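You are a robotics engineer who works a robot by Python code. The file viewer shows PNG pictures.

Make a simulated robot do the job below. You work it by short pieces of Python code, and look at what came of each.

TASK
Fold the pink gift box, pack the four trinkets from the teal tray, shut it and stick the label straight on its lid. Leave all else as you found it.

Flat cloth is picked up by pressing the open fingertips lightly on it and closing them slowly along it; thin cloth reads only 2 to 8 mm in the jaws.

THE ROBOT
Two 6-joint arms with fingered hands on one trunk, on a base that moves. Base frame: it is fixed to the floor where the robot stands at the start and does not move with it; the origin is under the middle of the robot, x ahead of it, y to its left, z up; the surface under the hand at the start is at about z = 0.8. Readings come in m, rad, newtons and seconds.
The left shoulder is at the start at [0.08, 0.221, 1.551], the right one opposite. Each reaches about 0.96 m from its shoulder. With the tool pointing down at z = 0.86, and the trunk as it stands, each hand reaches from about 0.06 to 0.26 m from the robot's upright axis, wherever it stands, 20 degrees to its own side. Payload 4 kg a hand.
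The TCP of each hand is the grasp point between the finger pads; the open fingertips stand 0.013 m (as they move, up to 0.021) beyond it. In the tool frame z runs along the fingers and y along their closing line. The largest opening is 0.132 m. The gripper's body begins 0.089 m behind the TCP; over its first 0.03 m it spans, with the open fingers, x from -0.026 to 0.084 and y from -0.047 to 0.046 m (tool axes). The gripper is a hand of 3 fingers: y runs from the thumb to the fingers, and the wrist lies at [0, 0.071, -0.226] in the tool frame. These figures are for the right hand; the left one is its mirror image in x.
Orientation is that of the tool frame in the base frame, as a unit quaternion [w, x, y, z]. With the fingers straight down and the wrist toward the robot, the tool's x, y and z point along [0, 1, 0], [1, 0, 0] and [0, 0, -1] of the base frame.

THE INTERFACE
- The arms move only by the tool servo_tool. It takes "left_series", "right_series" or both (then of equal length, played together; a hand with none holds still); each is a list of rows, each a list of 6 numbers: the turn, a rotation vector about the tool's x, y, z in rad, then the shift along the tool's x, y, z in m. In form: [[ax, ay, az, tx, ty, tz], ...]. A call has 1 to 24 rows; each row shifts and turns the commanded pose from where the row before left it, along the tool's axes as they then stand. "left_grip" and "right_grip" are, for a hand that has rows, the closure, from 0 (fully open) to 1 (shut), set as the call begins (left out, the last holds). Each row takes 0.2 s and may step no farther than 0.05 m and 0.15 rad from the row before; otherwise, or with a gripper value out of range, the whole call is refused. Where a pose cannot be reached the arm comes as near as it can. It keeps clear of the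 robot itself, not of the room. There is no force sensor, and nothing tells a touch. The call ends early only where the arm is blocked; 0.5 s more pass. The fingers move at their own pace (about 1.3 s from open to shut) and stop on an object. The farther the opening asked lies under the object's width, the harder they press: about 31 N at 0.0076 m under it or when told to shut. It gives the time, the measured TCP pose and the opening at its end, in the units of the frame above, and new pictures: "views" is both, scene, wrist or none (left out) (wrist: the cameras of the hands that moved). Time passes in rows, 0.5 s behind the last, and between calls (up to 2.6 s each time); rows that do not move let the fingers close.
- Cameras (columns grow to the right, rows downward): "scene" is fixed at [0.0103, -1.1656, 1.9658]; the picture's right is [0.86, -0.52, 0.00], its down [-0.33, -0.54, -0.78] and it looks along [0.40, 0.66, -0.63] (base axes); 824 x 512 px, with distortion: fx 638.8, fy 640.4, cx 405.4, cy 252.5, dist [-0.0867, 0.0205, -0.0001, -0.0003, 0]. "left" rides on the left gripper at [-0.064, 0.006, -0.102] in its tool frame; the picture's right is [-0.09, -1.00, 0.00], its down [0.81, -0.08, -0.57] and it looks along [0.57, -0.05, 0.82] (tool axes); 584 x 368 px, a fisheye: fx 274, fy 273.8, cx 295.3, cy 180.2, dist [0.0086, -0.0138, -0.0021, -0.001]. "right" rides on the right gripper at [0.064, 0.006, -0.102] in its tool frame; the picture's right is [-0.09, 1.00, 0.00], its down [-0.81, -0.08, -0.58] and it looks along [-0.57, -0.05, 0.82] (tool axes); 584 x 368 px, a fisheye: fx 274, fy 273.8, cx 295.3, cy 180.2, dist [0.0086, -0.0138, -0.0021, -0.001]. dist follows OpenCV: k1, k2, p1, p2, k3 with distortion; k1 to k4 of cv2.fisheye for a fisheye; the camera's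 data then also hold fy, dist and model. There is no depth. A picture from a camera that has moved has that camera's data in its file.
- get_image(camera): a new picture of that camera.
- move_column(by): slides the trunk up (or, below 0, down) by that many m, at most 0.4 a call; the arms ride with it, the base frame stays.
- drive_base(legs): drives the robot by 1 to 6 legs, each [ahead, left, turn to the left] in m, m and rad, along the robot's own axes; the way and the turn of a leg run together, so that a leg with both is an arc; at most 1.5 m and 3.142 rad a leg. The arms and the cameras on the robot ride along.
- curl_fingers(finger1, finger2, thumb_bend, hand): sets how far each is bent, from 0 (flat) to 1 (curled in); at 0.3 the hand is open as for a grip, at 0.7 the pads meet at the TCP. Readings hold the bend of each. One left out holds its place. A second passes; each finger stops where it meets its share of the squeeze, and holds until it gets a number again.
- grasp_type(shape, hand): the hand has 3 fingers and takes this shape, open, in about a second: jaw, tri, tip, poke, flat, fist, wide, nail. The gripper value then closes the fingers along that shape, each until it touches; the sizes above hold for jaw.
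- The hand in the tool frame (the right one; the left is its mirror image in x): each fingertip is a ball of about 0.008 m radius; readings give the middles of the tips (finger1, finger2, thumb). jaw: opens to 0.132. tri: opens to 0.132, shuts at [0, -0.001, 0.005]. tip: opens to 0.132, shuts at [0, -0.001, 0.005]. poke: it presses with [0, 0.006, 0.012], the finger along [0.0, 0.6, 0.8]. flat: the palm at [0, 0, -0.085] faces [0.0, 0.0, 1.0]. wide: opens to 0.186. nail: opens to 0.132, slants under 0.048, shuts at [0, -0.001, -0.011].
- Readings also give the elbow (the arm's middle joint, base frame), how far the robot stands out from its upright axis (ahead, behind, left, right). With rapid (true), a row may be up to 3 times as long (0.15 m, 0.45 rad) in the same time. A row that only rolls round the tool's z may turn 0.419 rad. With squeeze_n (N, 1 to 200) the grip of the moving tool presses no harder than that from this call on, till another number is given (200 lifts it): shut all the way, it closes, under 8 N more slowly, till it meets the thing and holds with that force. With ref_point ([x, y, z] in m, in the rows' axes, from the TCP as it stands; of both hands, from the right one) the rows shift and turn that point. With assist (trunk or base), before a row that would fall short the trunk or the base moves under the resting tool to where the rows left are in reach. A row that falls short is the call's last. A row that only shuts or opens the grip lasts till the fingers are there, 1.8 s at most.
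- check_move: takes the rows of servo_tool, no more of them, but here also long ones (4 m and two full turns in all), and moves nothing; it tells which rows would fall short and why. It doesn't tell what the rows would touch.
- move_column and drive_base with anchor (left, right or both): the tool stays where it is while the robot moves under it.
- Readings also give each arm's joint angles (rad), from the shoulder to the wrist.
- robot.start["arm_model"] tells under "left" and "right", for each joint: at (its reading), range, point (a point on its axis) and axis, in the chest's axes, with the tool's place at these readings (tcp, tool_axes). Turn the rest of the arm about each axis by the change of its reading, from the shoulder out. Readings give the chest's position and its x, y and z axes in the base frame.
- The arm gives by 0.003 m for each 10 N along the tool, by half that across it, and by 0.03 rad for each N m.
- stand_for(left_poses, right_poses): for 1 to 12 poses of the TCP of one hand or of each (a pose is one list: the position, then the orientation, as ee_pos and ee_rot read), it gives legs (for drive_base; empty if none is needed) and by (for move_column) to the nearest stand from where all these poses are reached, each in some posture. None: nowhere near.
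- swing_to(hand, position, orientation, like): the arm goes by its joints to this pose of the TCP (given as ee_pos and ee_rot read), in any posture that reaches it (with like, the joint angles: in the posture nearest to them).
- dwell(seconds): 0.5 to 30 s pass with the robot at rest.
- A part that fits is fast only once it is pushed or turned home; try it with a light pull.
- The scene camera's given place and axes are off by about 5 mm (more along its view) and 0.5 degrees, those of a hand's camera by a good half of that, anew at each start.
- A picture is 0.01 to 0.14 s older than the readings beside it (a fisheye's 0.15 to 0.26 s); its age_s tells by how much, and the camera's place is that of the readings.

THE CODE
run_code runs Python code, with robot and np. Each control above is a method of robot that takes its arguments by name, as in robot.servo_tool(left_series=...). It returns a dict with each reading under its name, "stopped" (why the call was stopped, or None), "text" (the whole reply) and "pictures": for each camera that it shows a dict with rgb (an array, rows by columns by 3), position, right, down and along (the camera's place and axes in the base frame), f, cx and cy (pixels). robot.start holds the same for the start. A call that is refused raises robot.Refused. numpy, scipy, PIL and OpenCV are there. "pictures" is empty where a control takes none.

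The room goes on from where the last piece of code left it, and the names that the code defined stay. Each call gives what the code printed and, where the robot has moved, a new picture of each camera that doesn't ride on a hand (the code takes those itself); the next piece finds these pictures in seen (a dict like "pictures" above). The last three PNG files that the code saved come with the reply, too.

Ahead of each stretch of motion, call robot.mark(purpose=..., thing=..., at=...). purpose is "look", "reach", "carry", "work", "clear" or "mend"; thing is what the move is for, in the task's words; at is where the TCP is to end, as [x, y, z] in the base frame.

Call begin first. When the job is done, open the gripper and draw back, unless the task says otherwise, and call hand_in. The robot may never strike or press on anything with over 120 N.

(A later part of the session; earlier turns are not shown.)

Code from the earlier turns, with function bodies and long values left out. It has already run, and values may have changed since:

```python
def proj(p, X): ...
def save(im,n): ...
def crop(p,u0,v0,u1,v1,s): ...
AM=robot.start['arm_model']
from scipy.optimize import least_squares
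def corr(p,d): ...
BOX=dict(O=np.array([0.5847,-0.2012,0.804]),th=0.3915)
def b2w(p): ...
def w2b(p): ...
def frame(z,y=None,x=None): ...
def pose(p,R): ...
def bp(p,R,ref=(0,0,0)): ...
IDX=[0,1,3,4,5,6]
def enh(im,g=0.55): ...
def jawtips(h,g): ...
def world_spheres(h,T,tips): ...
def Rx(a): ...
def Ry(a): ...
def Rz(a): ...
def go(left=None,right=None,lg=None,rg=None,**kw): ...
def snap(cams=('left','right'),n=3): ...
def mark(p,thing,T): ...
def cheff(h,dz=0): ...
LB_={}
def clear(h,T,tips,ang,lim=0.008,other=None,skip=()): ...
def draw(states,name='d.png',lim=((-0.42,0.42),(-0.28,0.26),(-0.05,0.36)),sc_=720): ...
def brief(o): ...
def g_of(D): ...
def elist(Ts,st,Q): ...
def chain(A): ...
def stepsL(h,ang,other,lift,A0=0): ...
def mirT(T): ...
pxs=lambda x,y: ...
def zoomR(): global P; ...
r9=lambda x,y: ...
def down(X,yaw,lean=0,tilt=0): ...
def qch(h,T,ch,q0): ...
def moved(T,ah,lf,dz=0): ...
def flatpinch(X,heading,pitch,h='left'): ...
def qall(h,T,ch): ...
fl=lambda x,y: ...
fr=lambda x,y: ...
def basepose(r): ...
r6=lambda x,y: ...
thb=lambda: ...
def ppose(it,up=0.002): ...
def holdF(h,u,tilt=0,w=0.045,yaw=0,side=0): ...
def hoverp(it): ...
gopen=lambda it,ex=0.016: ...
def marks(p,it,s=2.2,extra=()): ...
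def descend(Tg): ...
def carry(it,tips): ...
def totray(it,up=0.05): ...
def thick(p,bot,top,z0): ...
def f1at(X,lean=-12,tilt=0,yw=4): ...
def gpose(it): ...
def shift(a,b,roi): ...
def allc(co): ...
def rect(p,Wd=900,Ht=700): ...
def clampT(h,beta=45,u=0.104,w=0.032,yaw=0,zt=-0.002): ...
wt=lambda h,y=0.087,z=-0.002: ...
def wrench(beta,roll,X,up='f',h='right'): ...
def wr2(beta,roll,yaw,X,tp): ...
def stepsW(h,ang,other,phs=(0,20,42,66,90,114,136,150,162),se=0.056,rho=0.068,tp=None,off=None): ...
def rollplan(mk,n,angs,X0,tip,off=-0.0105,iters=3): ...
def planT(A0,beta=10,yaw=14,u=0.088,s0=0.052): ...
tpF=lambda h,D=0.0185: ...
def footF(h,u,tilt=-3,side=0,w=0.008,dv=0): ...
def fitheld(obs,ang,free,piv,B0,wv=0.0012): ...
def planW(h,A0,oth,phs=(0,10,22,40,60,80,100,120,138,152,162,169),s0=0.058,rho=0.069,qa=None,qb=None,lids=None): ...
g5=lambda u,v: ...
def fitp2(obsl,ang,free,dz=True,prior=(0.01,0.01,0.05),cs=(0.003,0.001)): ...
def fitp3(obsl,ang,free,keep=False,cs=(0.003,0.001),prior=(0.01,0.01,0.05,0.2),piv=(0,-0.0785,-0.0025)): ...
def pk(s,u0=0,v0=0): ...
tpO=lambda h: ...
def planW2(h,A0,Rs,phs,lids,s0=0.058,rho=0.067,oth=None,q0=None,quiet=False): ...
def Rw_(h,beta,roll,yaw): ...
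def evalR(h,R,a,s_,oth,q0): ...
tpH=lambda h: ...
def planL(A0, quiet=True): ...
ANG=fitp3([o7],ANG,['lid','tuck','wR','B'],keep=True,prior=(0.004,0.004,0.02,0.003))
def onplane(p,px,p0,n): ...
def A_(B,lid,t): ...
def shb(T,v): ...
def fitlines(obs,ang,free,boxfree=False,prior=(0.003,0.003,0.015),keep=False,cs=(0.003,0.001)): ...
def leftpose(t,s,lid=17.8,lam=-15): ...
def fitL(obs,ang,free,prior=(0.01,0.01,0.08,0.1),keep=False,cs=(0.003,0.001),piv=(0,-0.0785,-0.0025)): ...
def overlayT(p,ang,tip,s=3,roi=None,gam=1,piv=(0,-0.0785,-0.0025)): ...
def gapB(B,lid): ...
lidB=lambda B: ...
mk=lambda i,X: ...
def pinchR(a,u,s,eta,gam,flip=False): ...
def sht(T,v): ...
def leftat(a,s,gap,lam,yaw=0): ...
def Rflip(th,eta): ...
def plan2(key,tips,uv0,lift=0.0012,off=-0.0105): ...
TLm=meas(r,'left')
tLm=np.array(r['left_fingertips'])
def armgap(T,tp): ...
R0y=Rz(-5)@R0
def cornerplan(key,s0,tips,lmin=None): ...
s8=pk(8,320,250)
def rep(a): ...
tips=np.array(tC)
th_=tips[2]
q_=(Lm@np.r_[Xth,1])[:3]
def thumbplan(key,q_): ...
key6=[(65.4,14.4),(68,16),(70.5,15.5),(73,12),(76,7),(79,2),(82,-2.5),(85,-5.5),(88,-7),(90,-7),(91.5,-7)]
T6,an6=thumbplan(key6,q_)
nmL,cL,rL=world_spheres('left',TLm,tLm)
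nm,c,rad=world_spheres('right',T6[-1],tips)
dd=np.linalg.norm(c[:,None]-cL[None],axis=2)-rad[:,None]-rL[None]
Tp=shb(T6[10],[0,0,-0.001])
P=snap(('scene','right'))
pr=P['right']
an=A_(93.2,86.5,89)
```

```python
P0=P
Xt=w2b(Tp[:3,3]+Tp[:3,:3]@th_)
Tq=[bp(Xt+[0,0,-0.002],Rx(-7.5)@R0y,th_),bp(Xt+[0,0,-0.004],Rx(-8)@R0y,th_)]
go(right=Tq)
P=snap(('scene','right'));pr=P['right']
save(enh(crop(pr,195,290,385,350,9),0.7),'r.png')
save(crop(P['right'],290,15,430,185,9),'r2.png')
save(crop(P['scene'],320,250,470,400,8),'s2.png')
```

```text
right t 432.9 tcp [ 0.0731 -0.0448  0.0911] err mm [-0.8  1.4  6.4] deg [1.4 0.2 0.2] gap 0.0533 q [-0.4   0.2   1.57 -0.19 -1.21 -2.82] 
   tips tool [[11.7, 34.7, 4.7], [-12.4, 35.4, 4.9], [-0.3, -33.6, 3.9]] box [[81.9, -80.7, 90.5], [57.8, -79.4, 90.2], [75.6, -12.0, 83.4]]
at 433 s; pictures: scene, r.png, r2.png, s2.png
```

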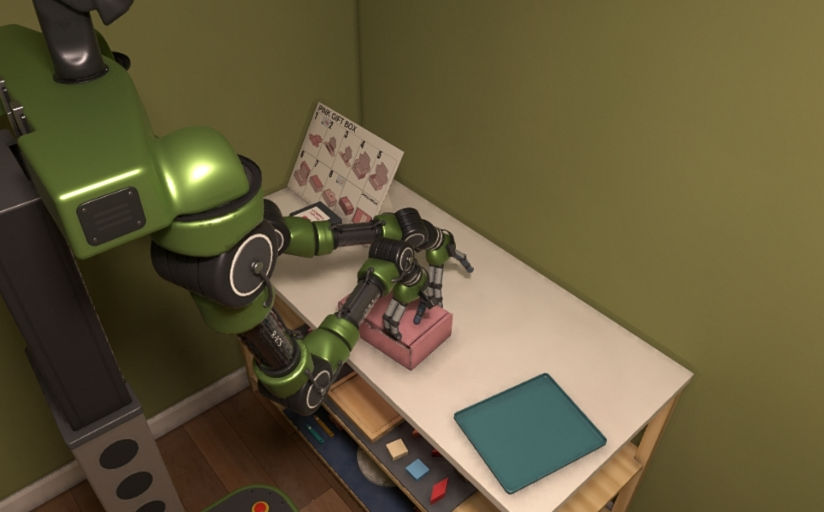

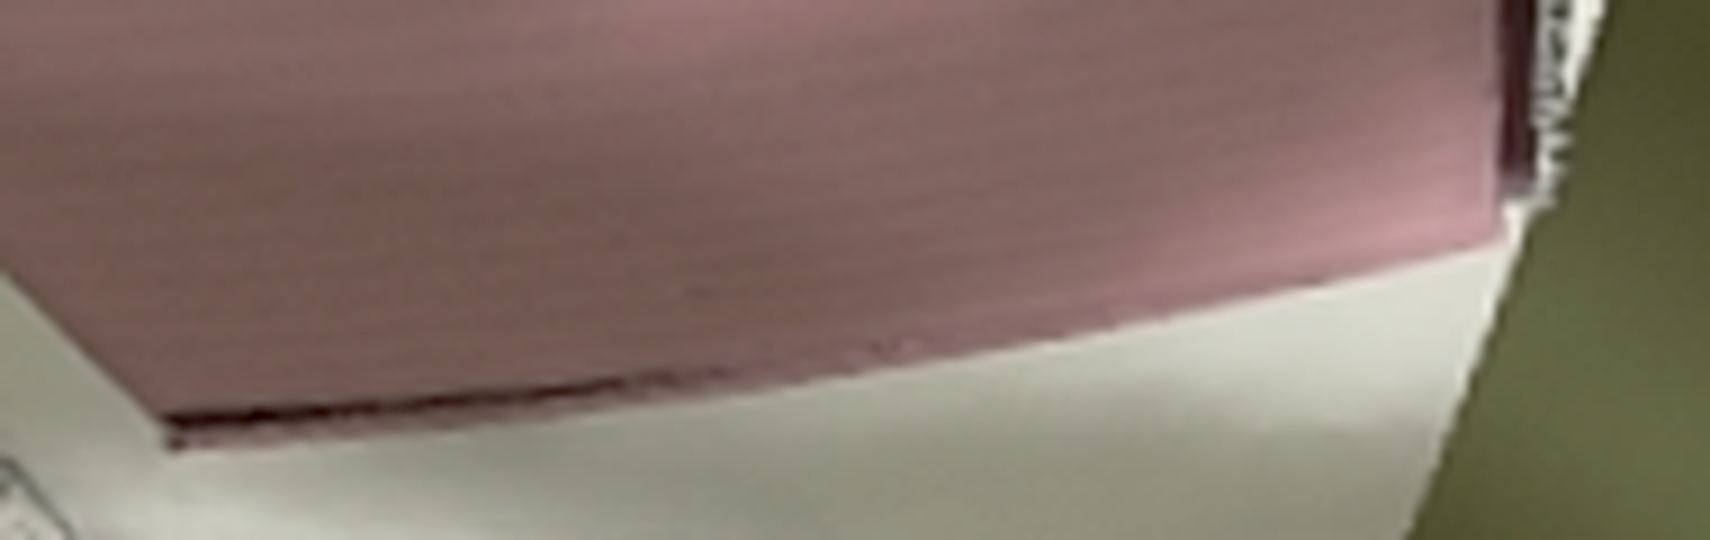

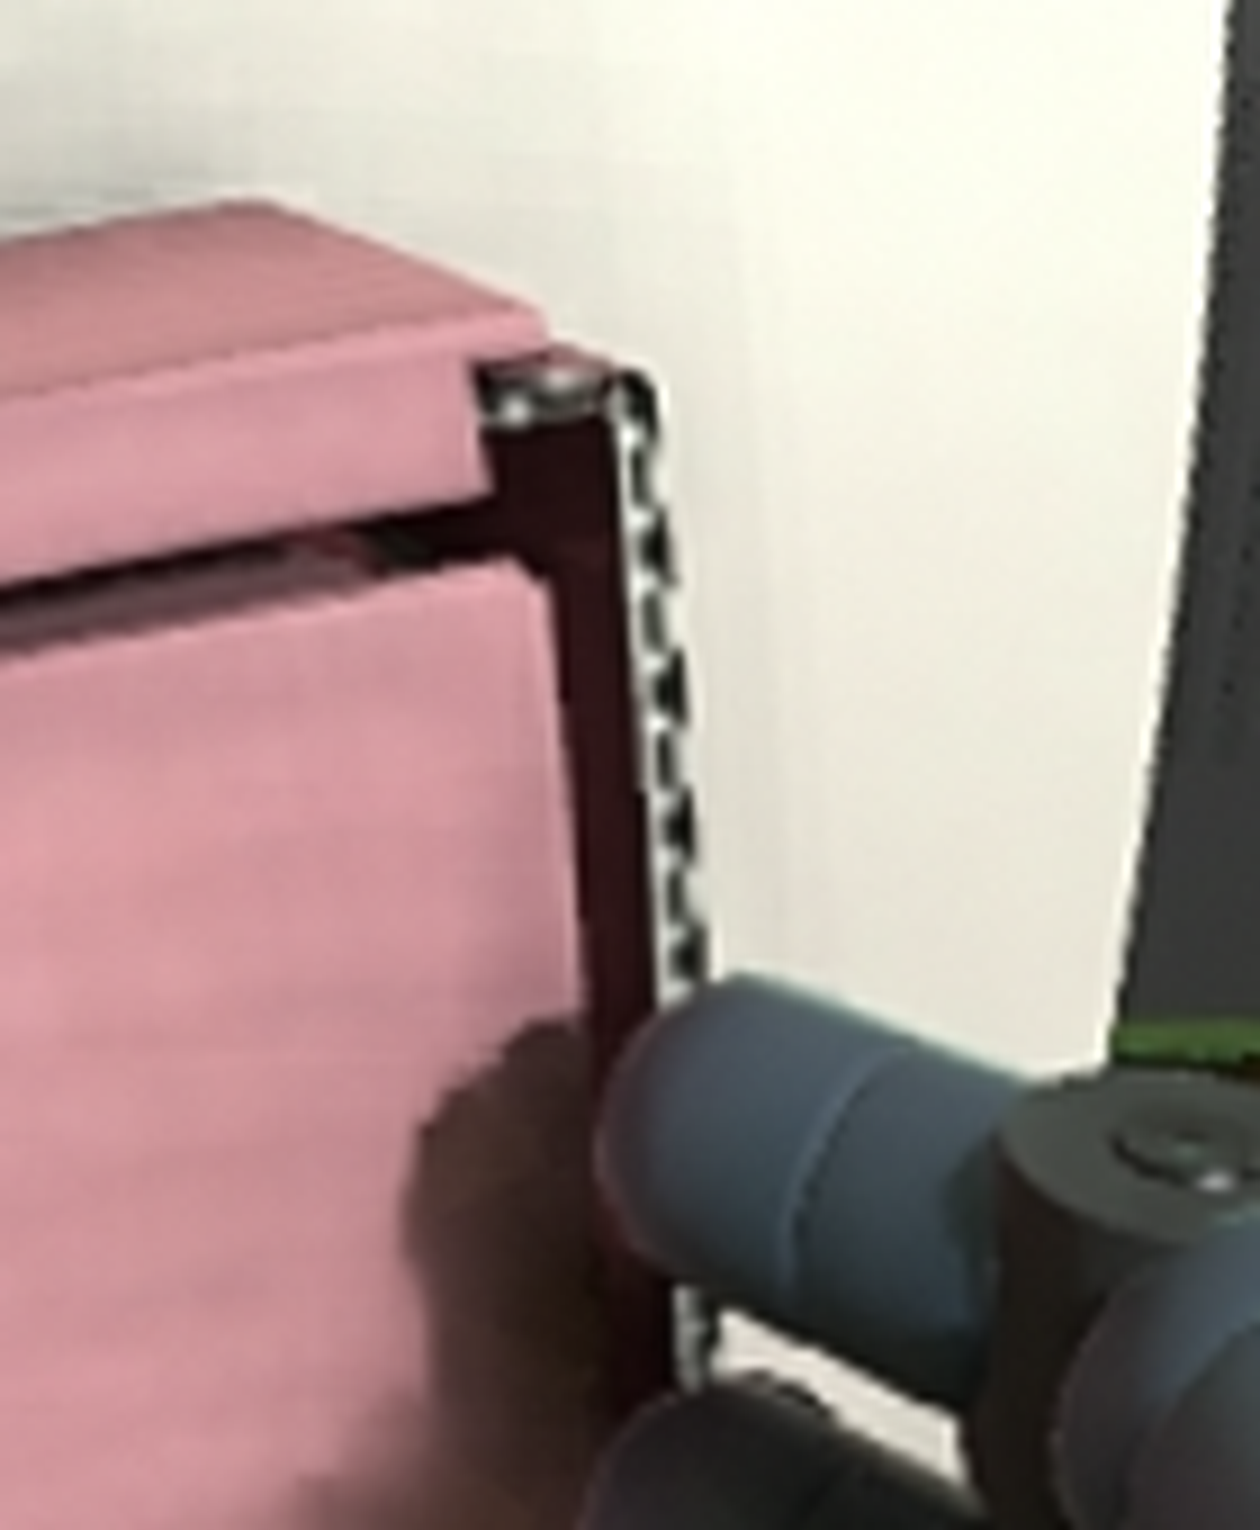

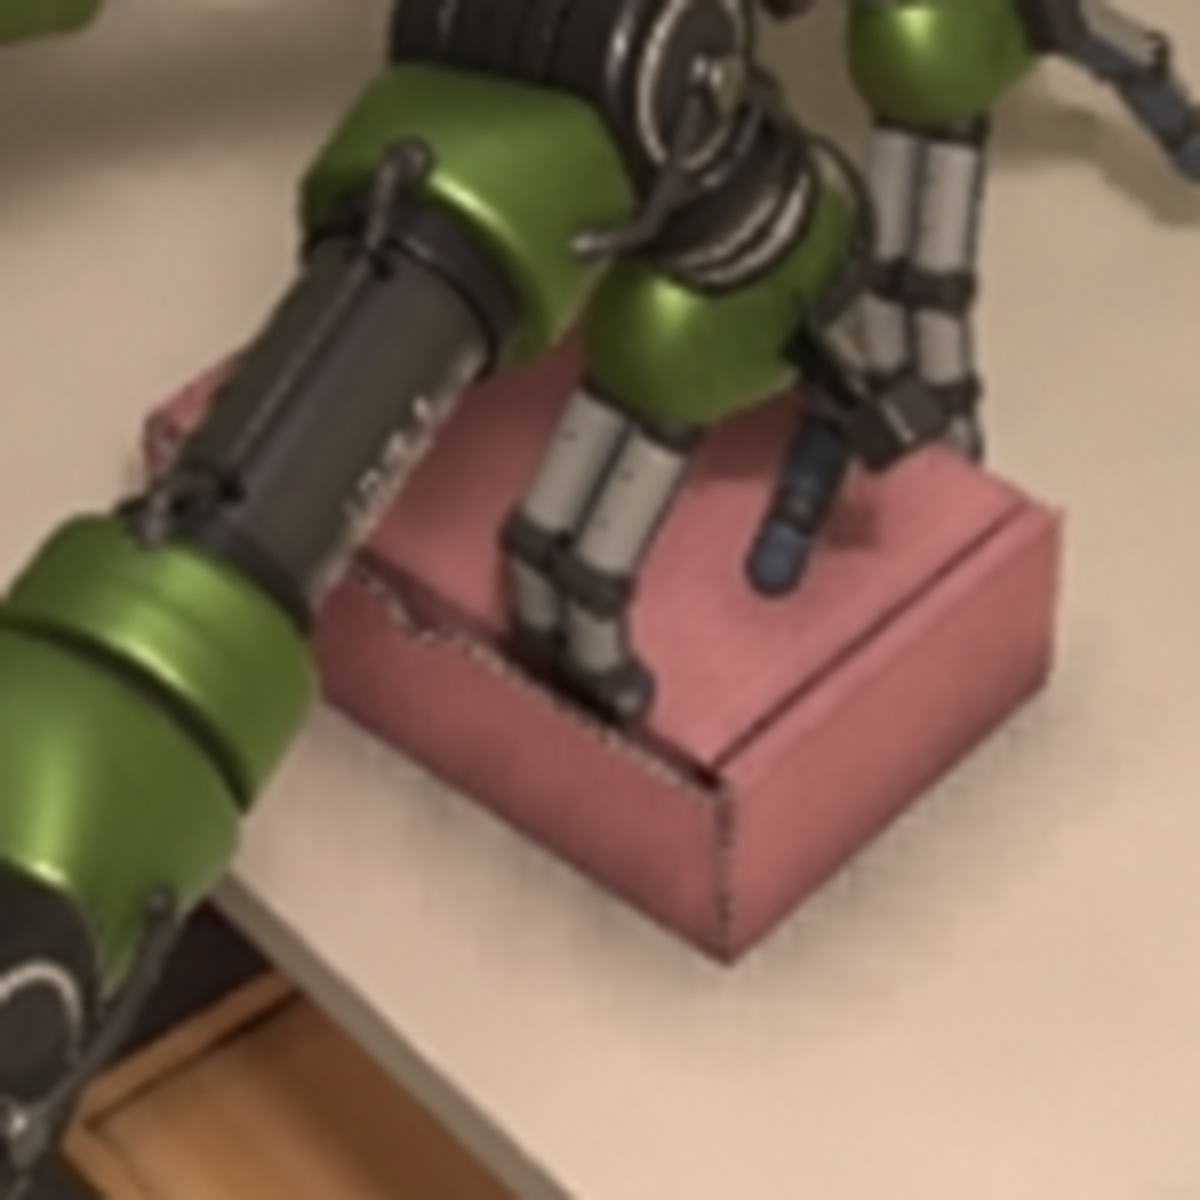

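```python
P1=P
Tu=[shb(Tq[-1],[0,0,z]) for z in (0.005,0.012,0.022,0.032)]
mark('clear','pink gift box lid',Tu[-1])
go(right=Tu)
P=snap(('scene','right','left'));pr=P['right']
save(crop(pr,0,0,584,368,3),'r.png')
save(crop(P['left'],0,0,584,368,3),'l.png')
save(crop(P['scene'],320,250,470,400,8),'s2.png')
```

```text
right t 434.5 tcp [ 0.0728 -0.0457  0.1168] err mm [-1.1  0.4  0.1] deg [0.1 0.3 0.2] gap 0.0556 q [-0.4   0.21  1.63 -0.18 -1.3  -2.83] 
   tips tool [[11.7, 34.7, 4.7], [-12.4, 35.4, 4.9], [-1.0, -37.1, 3.5]] box [[81.6, -81.6, 117.0], [57.5, -80.3, 116.7], [74.9, -9.5, 108.2]]
at 435 s; pictures: scene, r.png, l.png, s2.png
```

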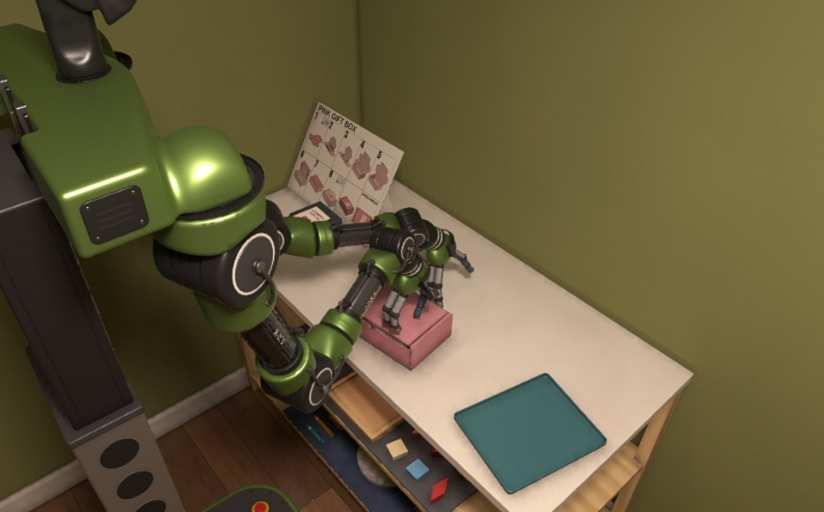

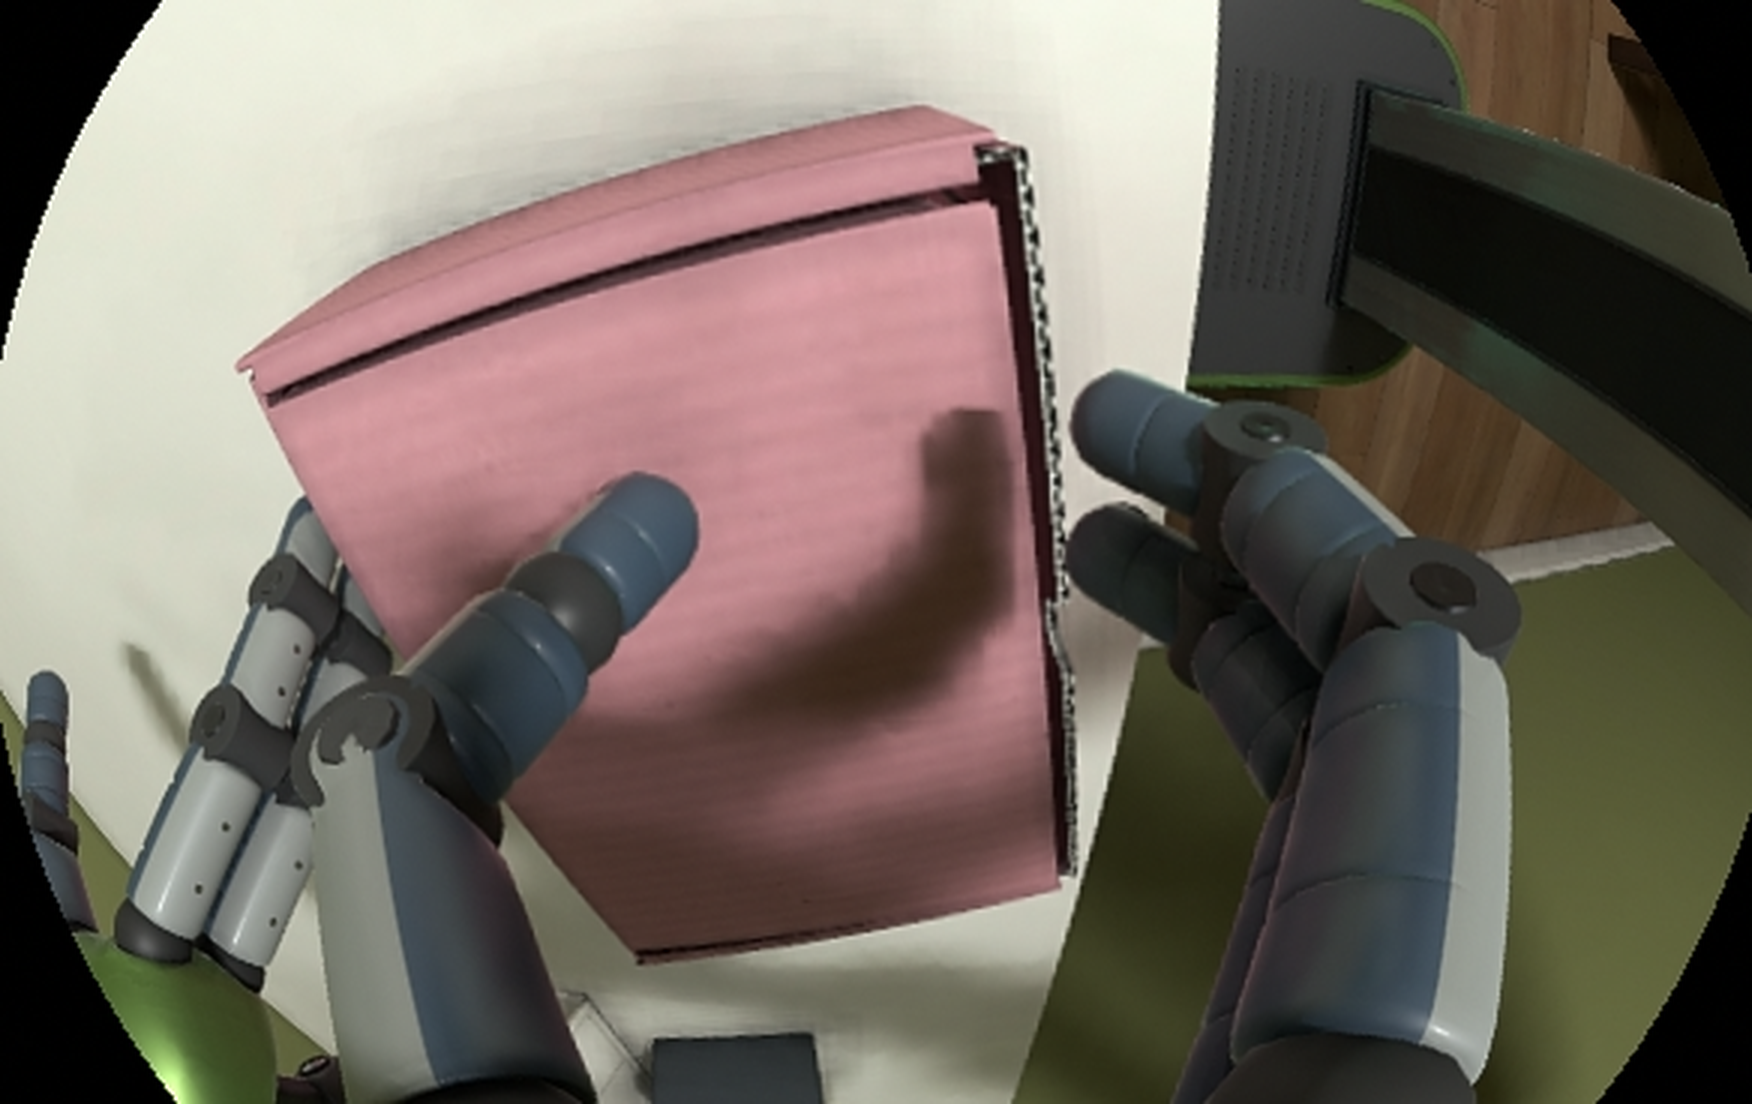

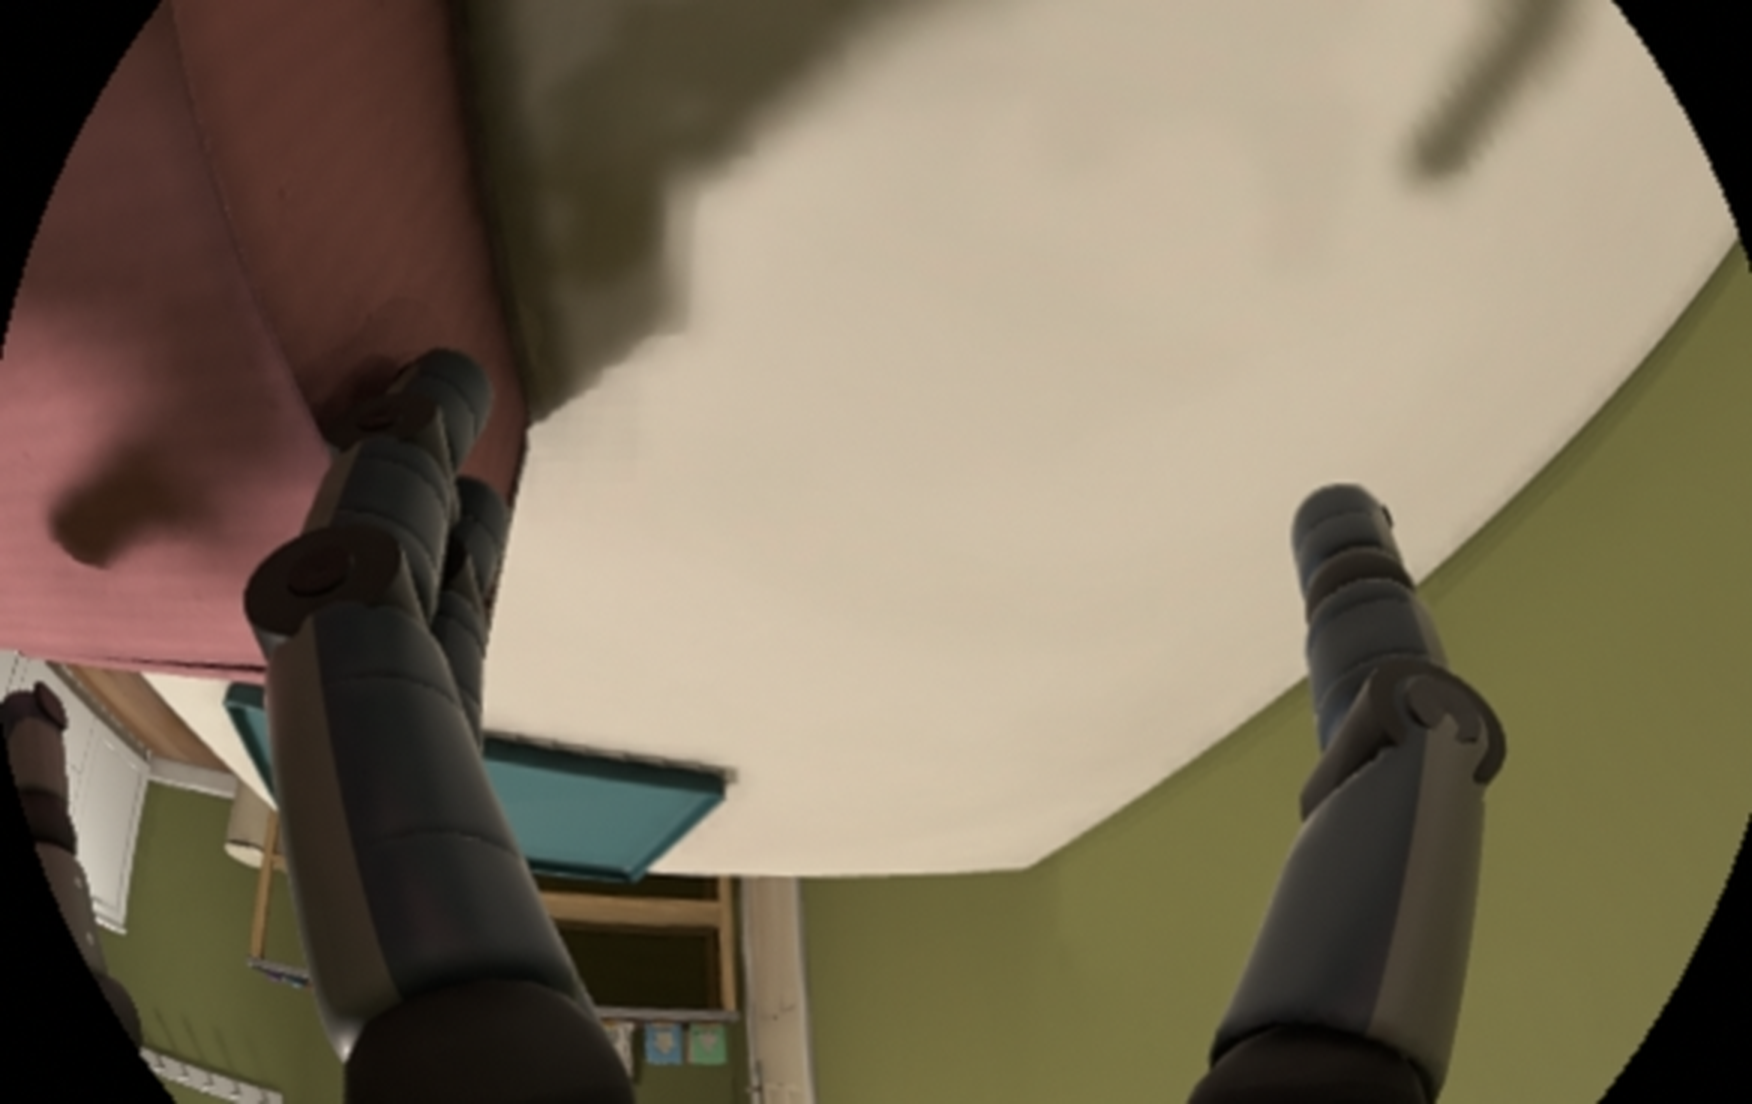

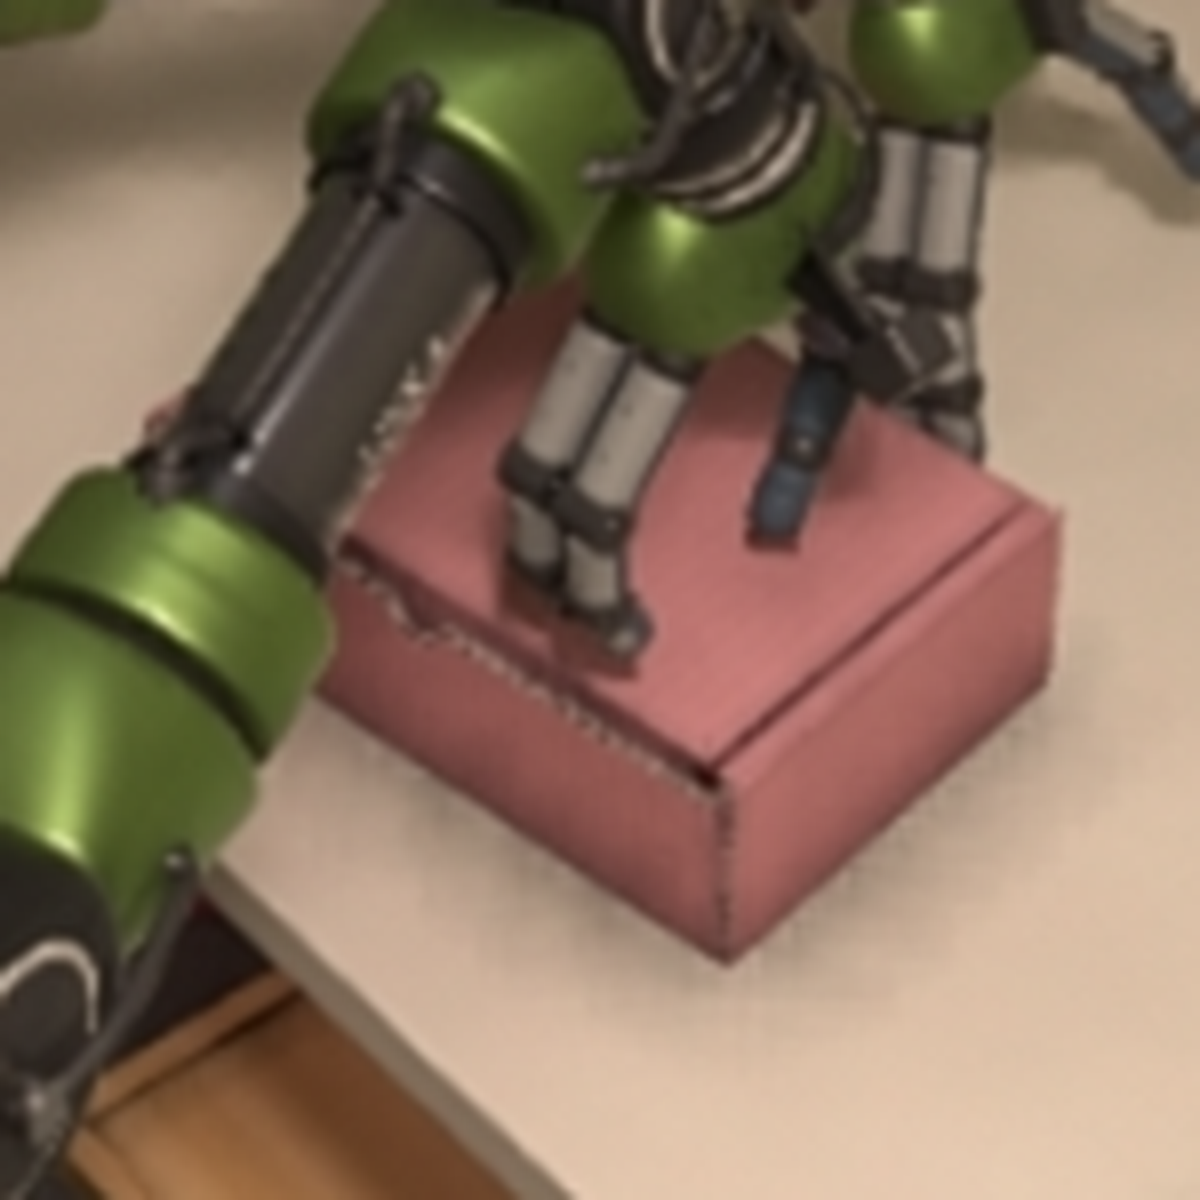

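```python
pr=P['right']
def tile(p,cs,r=20,s=12,gam=1):
    ims=[]
    for (u,v) in cs:
        im=crop(p,u-r,v-r,u+r,v+r,s)
        ims.append(enh(im,gam) if gam!=1 else im)
    while len(ims)%4: ims.append(np.zeros_like(ims[0]))
    return np.vstack([np.hstack(ims[i:i+4]) for i in range(0,len(ims),4)])
cs=[(88,128),(325,55),(213,315),(350,292),(124,89),(308,35),(350,205)]
save(tile(pr,cs,gam=0.8),'r.png')
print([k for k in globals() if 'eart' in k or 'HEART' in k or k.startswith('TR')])
```

```text
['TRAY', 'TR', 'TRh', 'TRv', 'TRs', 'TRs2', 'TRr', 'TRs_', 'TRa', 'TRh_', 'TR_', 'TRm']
at 435 s; pictures: r.png
```

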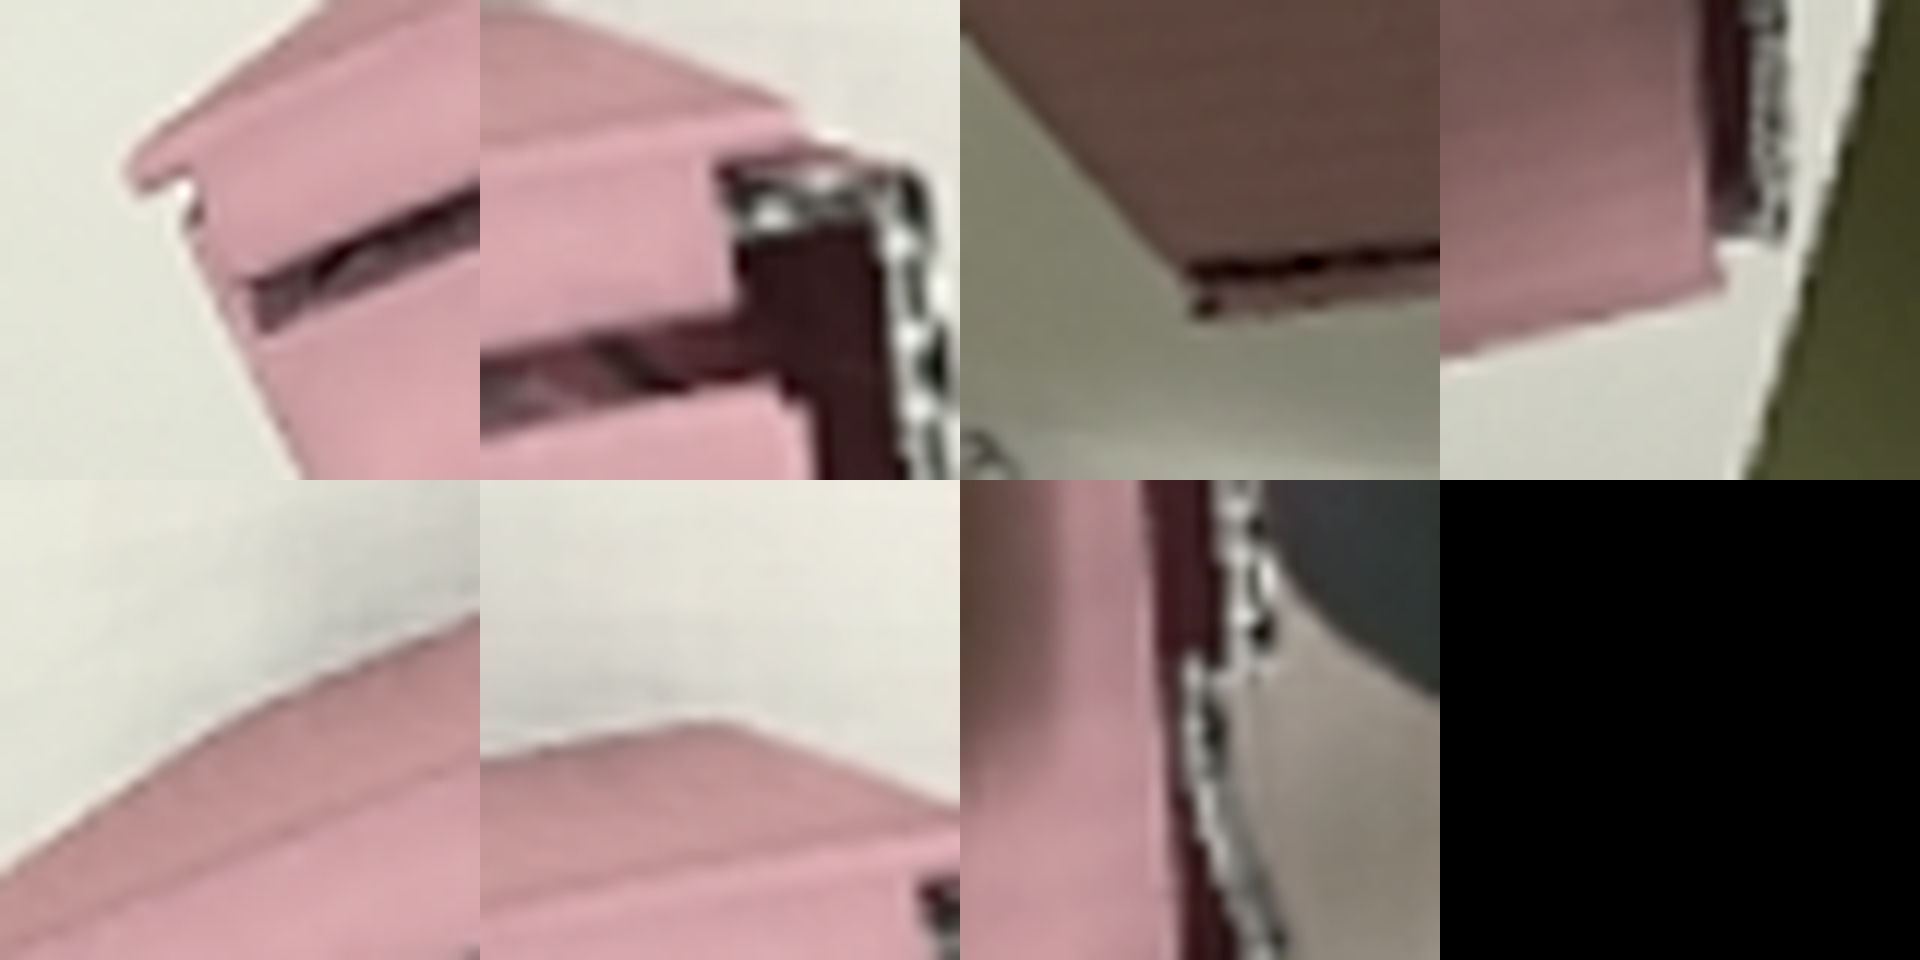

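```python
def tp_(i,x,y,cs=cs,r=20,s=12):
    u,v=cs[i];return pk(s,u-r,v-r)(x-2*r*s*(i%4),y-2*r*s*(i//4))
ps=P['scene']
O0=BOX['O'].copy();t0=BOX['th']
def model(x):
    # x: dO(2),dth, lid half width, v back, v front, w back, w front, wall half width, wall half len, wall top
    hw,vb,vf,wb,wf,ww,wl,wt=x[3:11]
    return dict(lBR=[hw,vb,wb],lFR=[hw,vf,wf],lBL=[-hw,vb,wb],lFL=[-hw,vf,wf],wBR=[ww,wl,wt],wFR=[ww,-wl,wt],wBL=[-ww,wl,wt],wFL=[-ww,-wl,wt],bBR=[0.1205,wl,-0.001],bFR=[0.1205,-wl,-0.001])
ob=[(0,'wBR',tp_(0,128,172)),(0,'lBR',tp_(0,262,338)),(0,'wFR',tp_(1,795,108)),(0,'lFR',tp_(1,778,378)),(0,'lBL',tp_(2,1185,262)),(0,'wBL',tp_(2,1192,322)),(0,'wFL',tp_(3,1728,287)),(0,'lFL',tp_(3,1705,257)),(0,'bBR',tp_(4,235,715)),(0,'bFR',tp_(5,725,718)),
(1,'bFR',s8(732,966)),(1,'bBR',s8(1047,683)),(1,'wBR',s8(1062,510)),(1,'lFR',s8(708,765)),(1,'lBR',s8(1024,500))]
x0=np.array([0,0,0,0.107,0.073,-0.075,0.075,0.077,0.1205,0.0773,0.074]+[0]*12)
pri=np.array([.01,.01,.1,.001,.004,.004,.003,.004,.002,.001,.003]+[.002]*3+[.001]*3+[.003]*3+[.001]*3)
def rs(x):
    BOX['O']=O0+[x[0],x[1],0];BOX['th']=t0+x[2];m=model(x);pc=[corr(pr,x[11:17]),corr(ps,x[17:23])]
    e=np.array([proj(pc[k],b2w(np.array(m[n])))-px for k,n,px in ob]);rs.e=e
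    return np.r_[e.ravel(),(x-x0)/pri]
so=least_squares(rs,x0,x_scale='jac',loss='soft_l1');rs(so.x)
print(BOX,np.degrees(BOX['th']),so.x.round(4),np.hypot(*rs.e.T).round(1))
LID=model(so.x);print({k:np.round(v,4).tolist() for k,v in LID.items()})
ANG.update(B=93.2,lid=85.7,tuck=88,wR=89,wL=90)
save(overlayT(ps,ANG,0,s=8,roi=(320,250,470,400)),'s.png')
save(crop(ps,270,90,420,260,8),'s2.png')
```

```text
{'O': array([ 0.5928, -0.1841,  0.8059]), 'th': np.float64(0.31037398090832624)} 17.783119176721083 [-0.0027  0.001   0.007   0.1082  0.0745 -0.075   0.0722  0.0753  0.1198  0.0782  0.0723  0.0001 -0.0004 -0.0001 -0.      0.0001 -0.0001  0.     -0.0002
 -0.0003 -0.      0.     -0.    ] [0.4 0.  0.3 0.6 0.3 0.7 0.2 0.4 0.6 1.4 0.8 0.7 0.3 0.4 0.3]
{'lBR': [0.1082, 0.0745, 0.0722], 'lFR': [0.1082, -0.075, 0.0753], 'lBL': [-0.1082, 0.0745, 0.0722], 'lFL': [-0.1082, -0.075, 0.0753], 'wBR': [0.1198, 0.0782, 0.0723], 'wFR': [0.1198, -0.0782, 0.0723], 'wBL': [-0.1198, 0.0782, 0.0723], 'wFL': [-0.1198, -0.0782, 0.0723], 'bBR': [0.1205, 0.0782, -0.001], 'bFR': [0.1205, -0.0782, -0.001]}
at 435 s; pictures: s.png, s2.png
```

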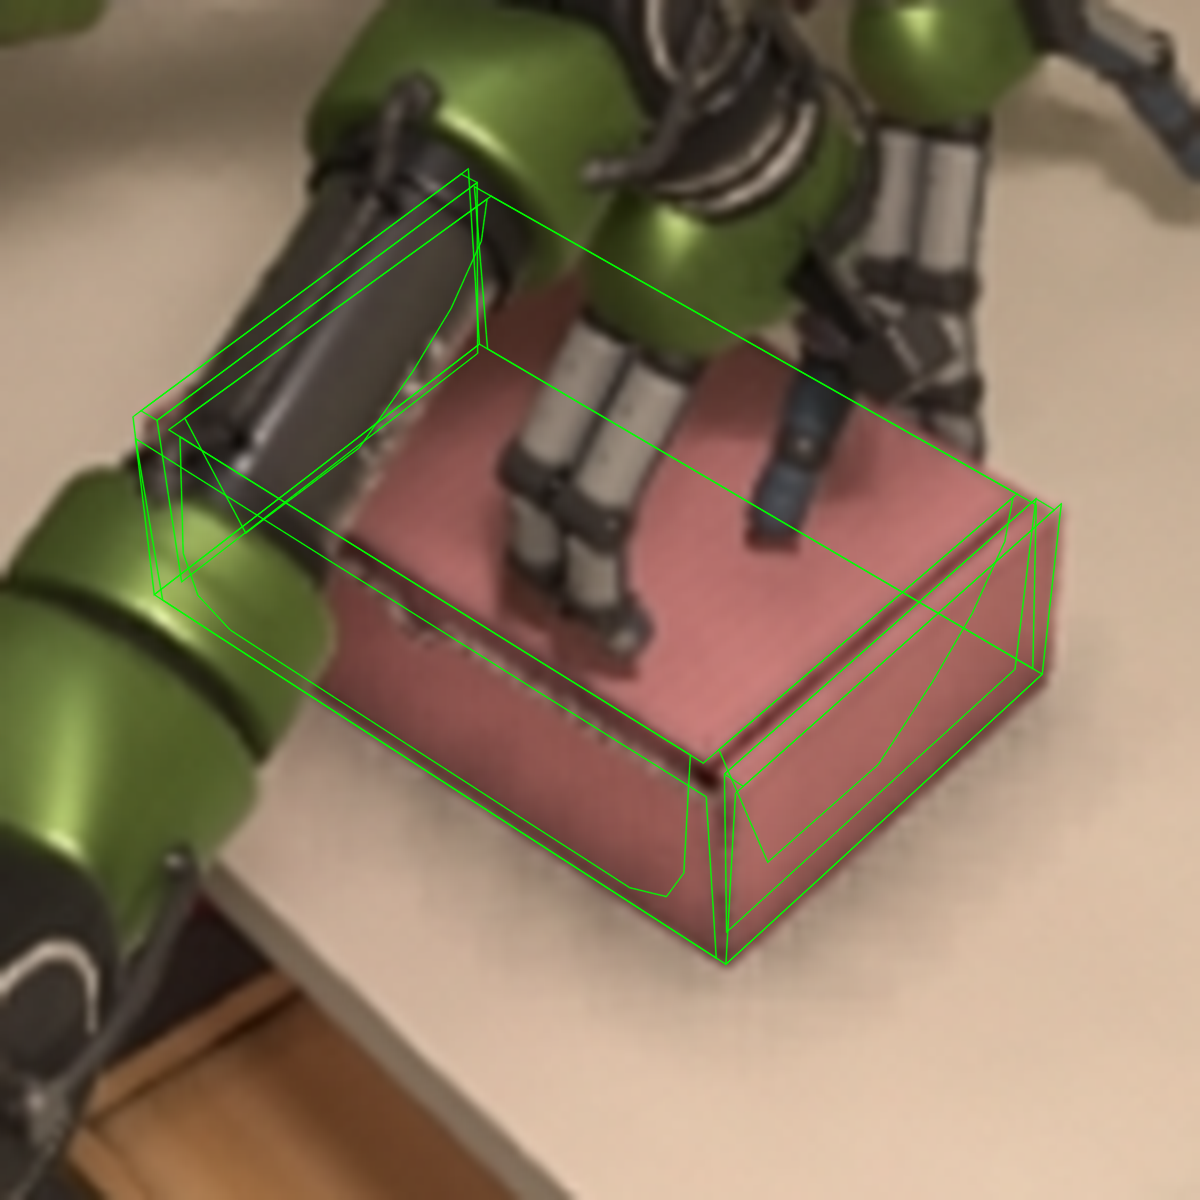

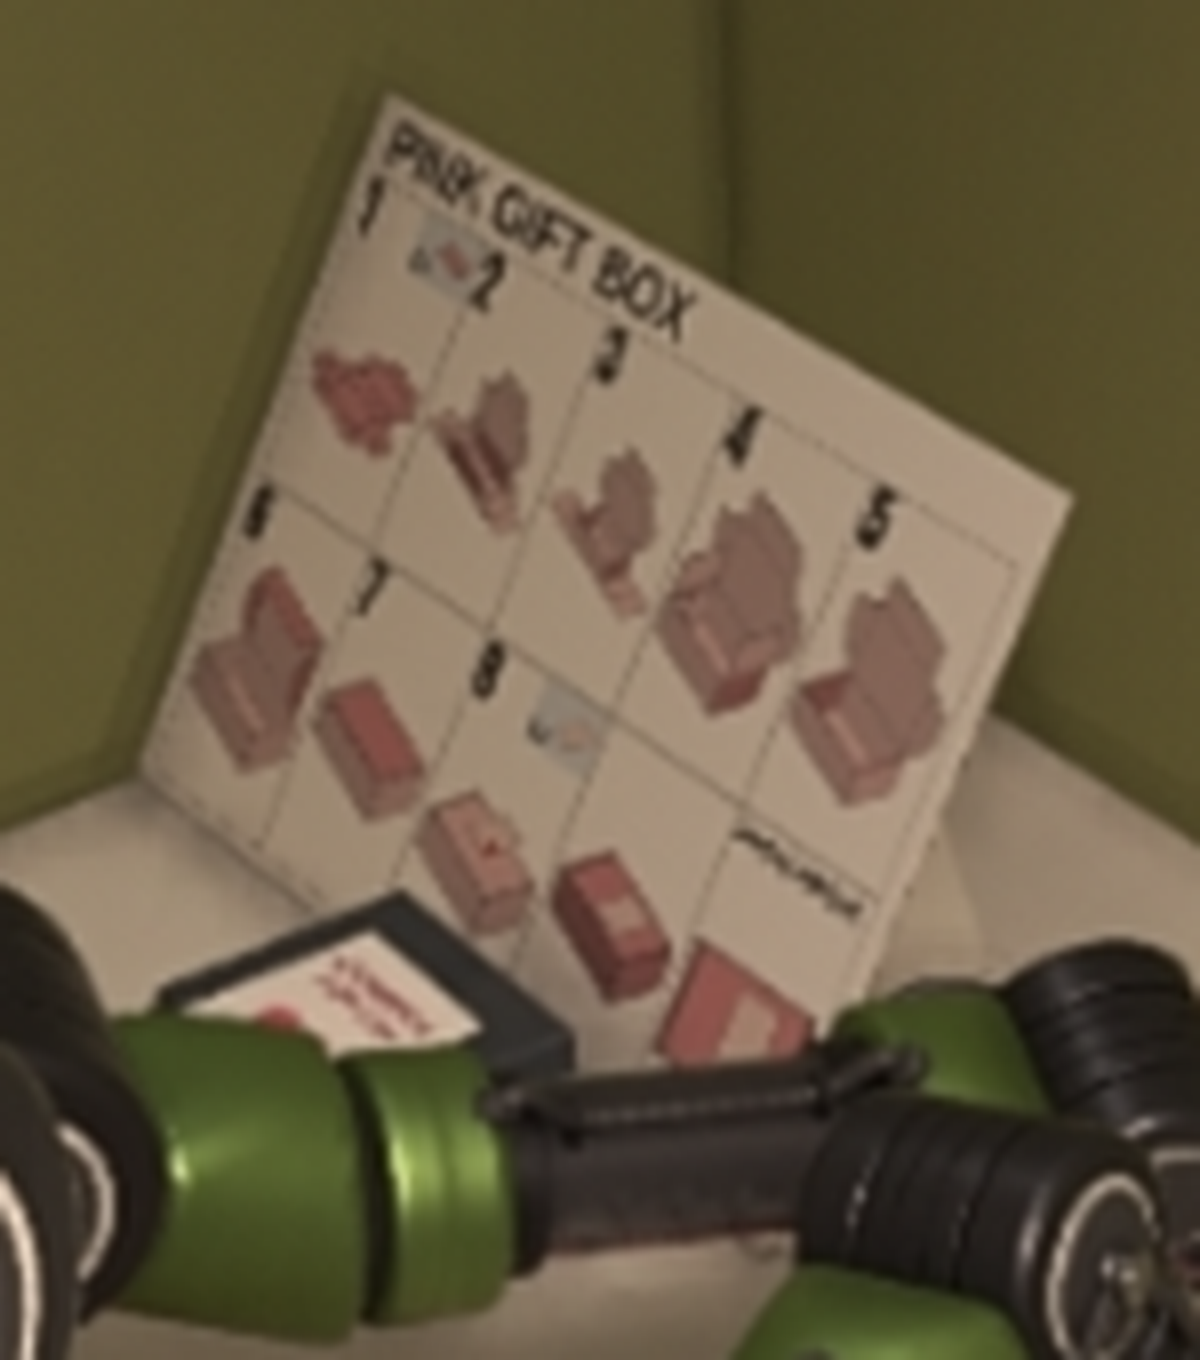

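```python
print(AM['left']['range'],IDX)
hd=6.3
Lc=np.mean([LB_[k] for k in('lab_BR','lab_BL','lab_FR','lab_FL')],0);Lf=(LB_['lab_FR']+LB_['lab_FL'])/2
Rh=frame([1,0,0],y=[0,0,1])
def pickT(off=-10,pitch=0,depth=0.012,hd=hd,Lf=Lf):
    R=Rz(hd)@Ry(pitch)@Rz(off)@Rh;X=Lf+Rz(hd)@[depth,0,0];return pose(X-R@[0,-0.0005,0.0045],R)
for off in(-20,-10,0):
    Tk=pickT(off);print('pick',off,qall('left',Tk,cheff('left')),brief(clear('left',Tk,jawtips('left',g_of(0.04)),ANG,0.03)))
def placeT(off=-10,pitch=15,depth=0.012,Ll=0.114):
    hb=np.degrees(BOX['th']);R=Rz(hb)@Ry(pitch)@Rz(off)@Rh;Xf=b2w(np.array([0.022,0.057,0.0745]));X=Xf-Rz(hb)@Ry(pitch)@[Ll-depth,0,0];return pose(X-R@[0,-0.0005,0.0045],R)
for off in(-20,-10,0):
  for pit in(12,17,22):
    Tk=placeT(off,pit);print('place',off,pit,qall('left',Tk,cheff('left')),brief(clear('left',Tk,jawtips('left',1),ANG,0.03)))
draw([(ANG,[('left',placeT(-10,15),jawtips('left',1))])],sc_=900,lim=((-0.3,0.3),(-0.36,0.2),(-0.05,0.36)))
```

```text
[[-1.8675, 1.8675], [-1.15192, 2.16421], [0.0, 0.0], [0.03491, 2.56563], [-2.86234, 2.86234], [-2.00713, 2.00713], [-3.00197, 3.00197]] [0, 1, 3, 4, 5, 6]
pick -20 [[0.92, 0.27, 0.94, 0.96, -1.14, -1.7], [0.92, 0.27, 0.94, -2.18, 1.14, 1.44]] table:th_1=18@None disp:f1_tip=11@None
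pick -10 [[0.89, 0.14, 1.11, 0.95, -1.0, -1.53], [0.89, 0.14, 1.11, -2.2, 1.0, 1.61]] table:th_1=18@None disp:f1_tip=11@None
pick 0 [[0.83, 0.04, 1.23, 0.9, -0.84, -1.34], [0.83, 0.04, 1.23, -2.24, 0.84, 1.8]] table:th_1=18@None disp:f1_tip=11@None
place -20 12 [[-0.6, -0.22, 1.69, -0.29, -0.84, 0.58]] F:th_1=-10@None lid:th_2=-9@None tuck:th_1=-10@None
place -20 17 [[-0.57, -0.2, 1.75, -0.18, -0.97, 0.5]] F:th_1=0@None lid:th_1=-1@None tuck:th_1=-1@None
place -20 22 [[-0.54, -0.18, 1.8, -0.09, -1.1, 0.44]] F:th_1=11@None lid:th_1=10@None tuck:th_1=10@None
place -10 12 [[-0.71, -0.16, 1.65, -0.48, -0.98, 0.89]] F:th_1=-9@None lid:th_1=-8@None tuck:th_1=-10@None
place -10 17 [[-0.68, -0.15, 1.71, -0.37, -1.09, 0.79], [-0.68, -0.15, 1.71, 2.77, 1.09, -2.35]] F:th_1=0@None lid:th_1=-1@None tuck:th_1=-1@None
place -10 22 [[-0.65, -0.13, 1.77, -0.27, -1.21, 0.71]] F:th_1=12@None lid:th_1=11@None tuck:th_1=11@None
place 0 12 [[-0.8, -0.08, 1.57, -0.6, -1.14, 1.12], [-0.8, -0.08, 1.57, 2.55, 1.14, -2.02]] F:th_1=-8@None lid:th_1=-8@None tuck:th_1=-9@None
place 0 17 [[-0.77, -0.07, 1.64, -0.49, -1.24, 1.02], [-0.77, -0.07, 1.64, 2.65, 1.24, -2.12]] F:th_1=0@None lid:th_1=-1@None tuck:th_1=-1@None
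place 0 22 [[-0.73, -0.05, 1.69, -0.39, -1.34, 0.94], [-0.73, -0.05, 1.69, 2.75, 1.34, -2.21]] F:th_1=13@None lid:th_1=11@None tuck:th_1=11@None
at 435 s; pictures: d.png
```

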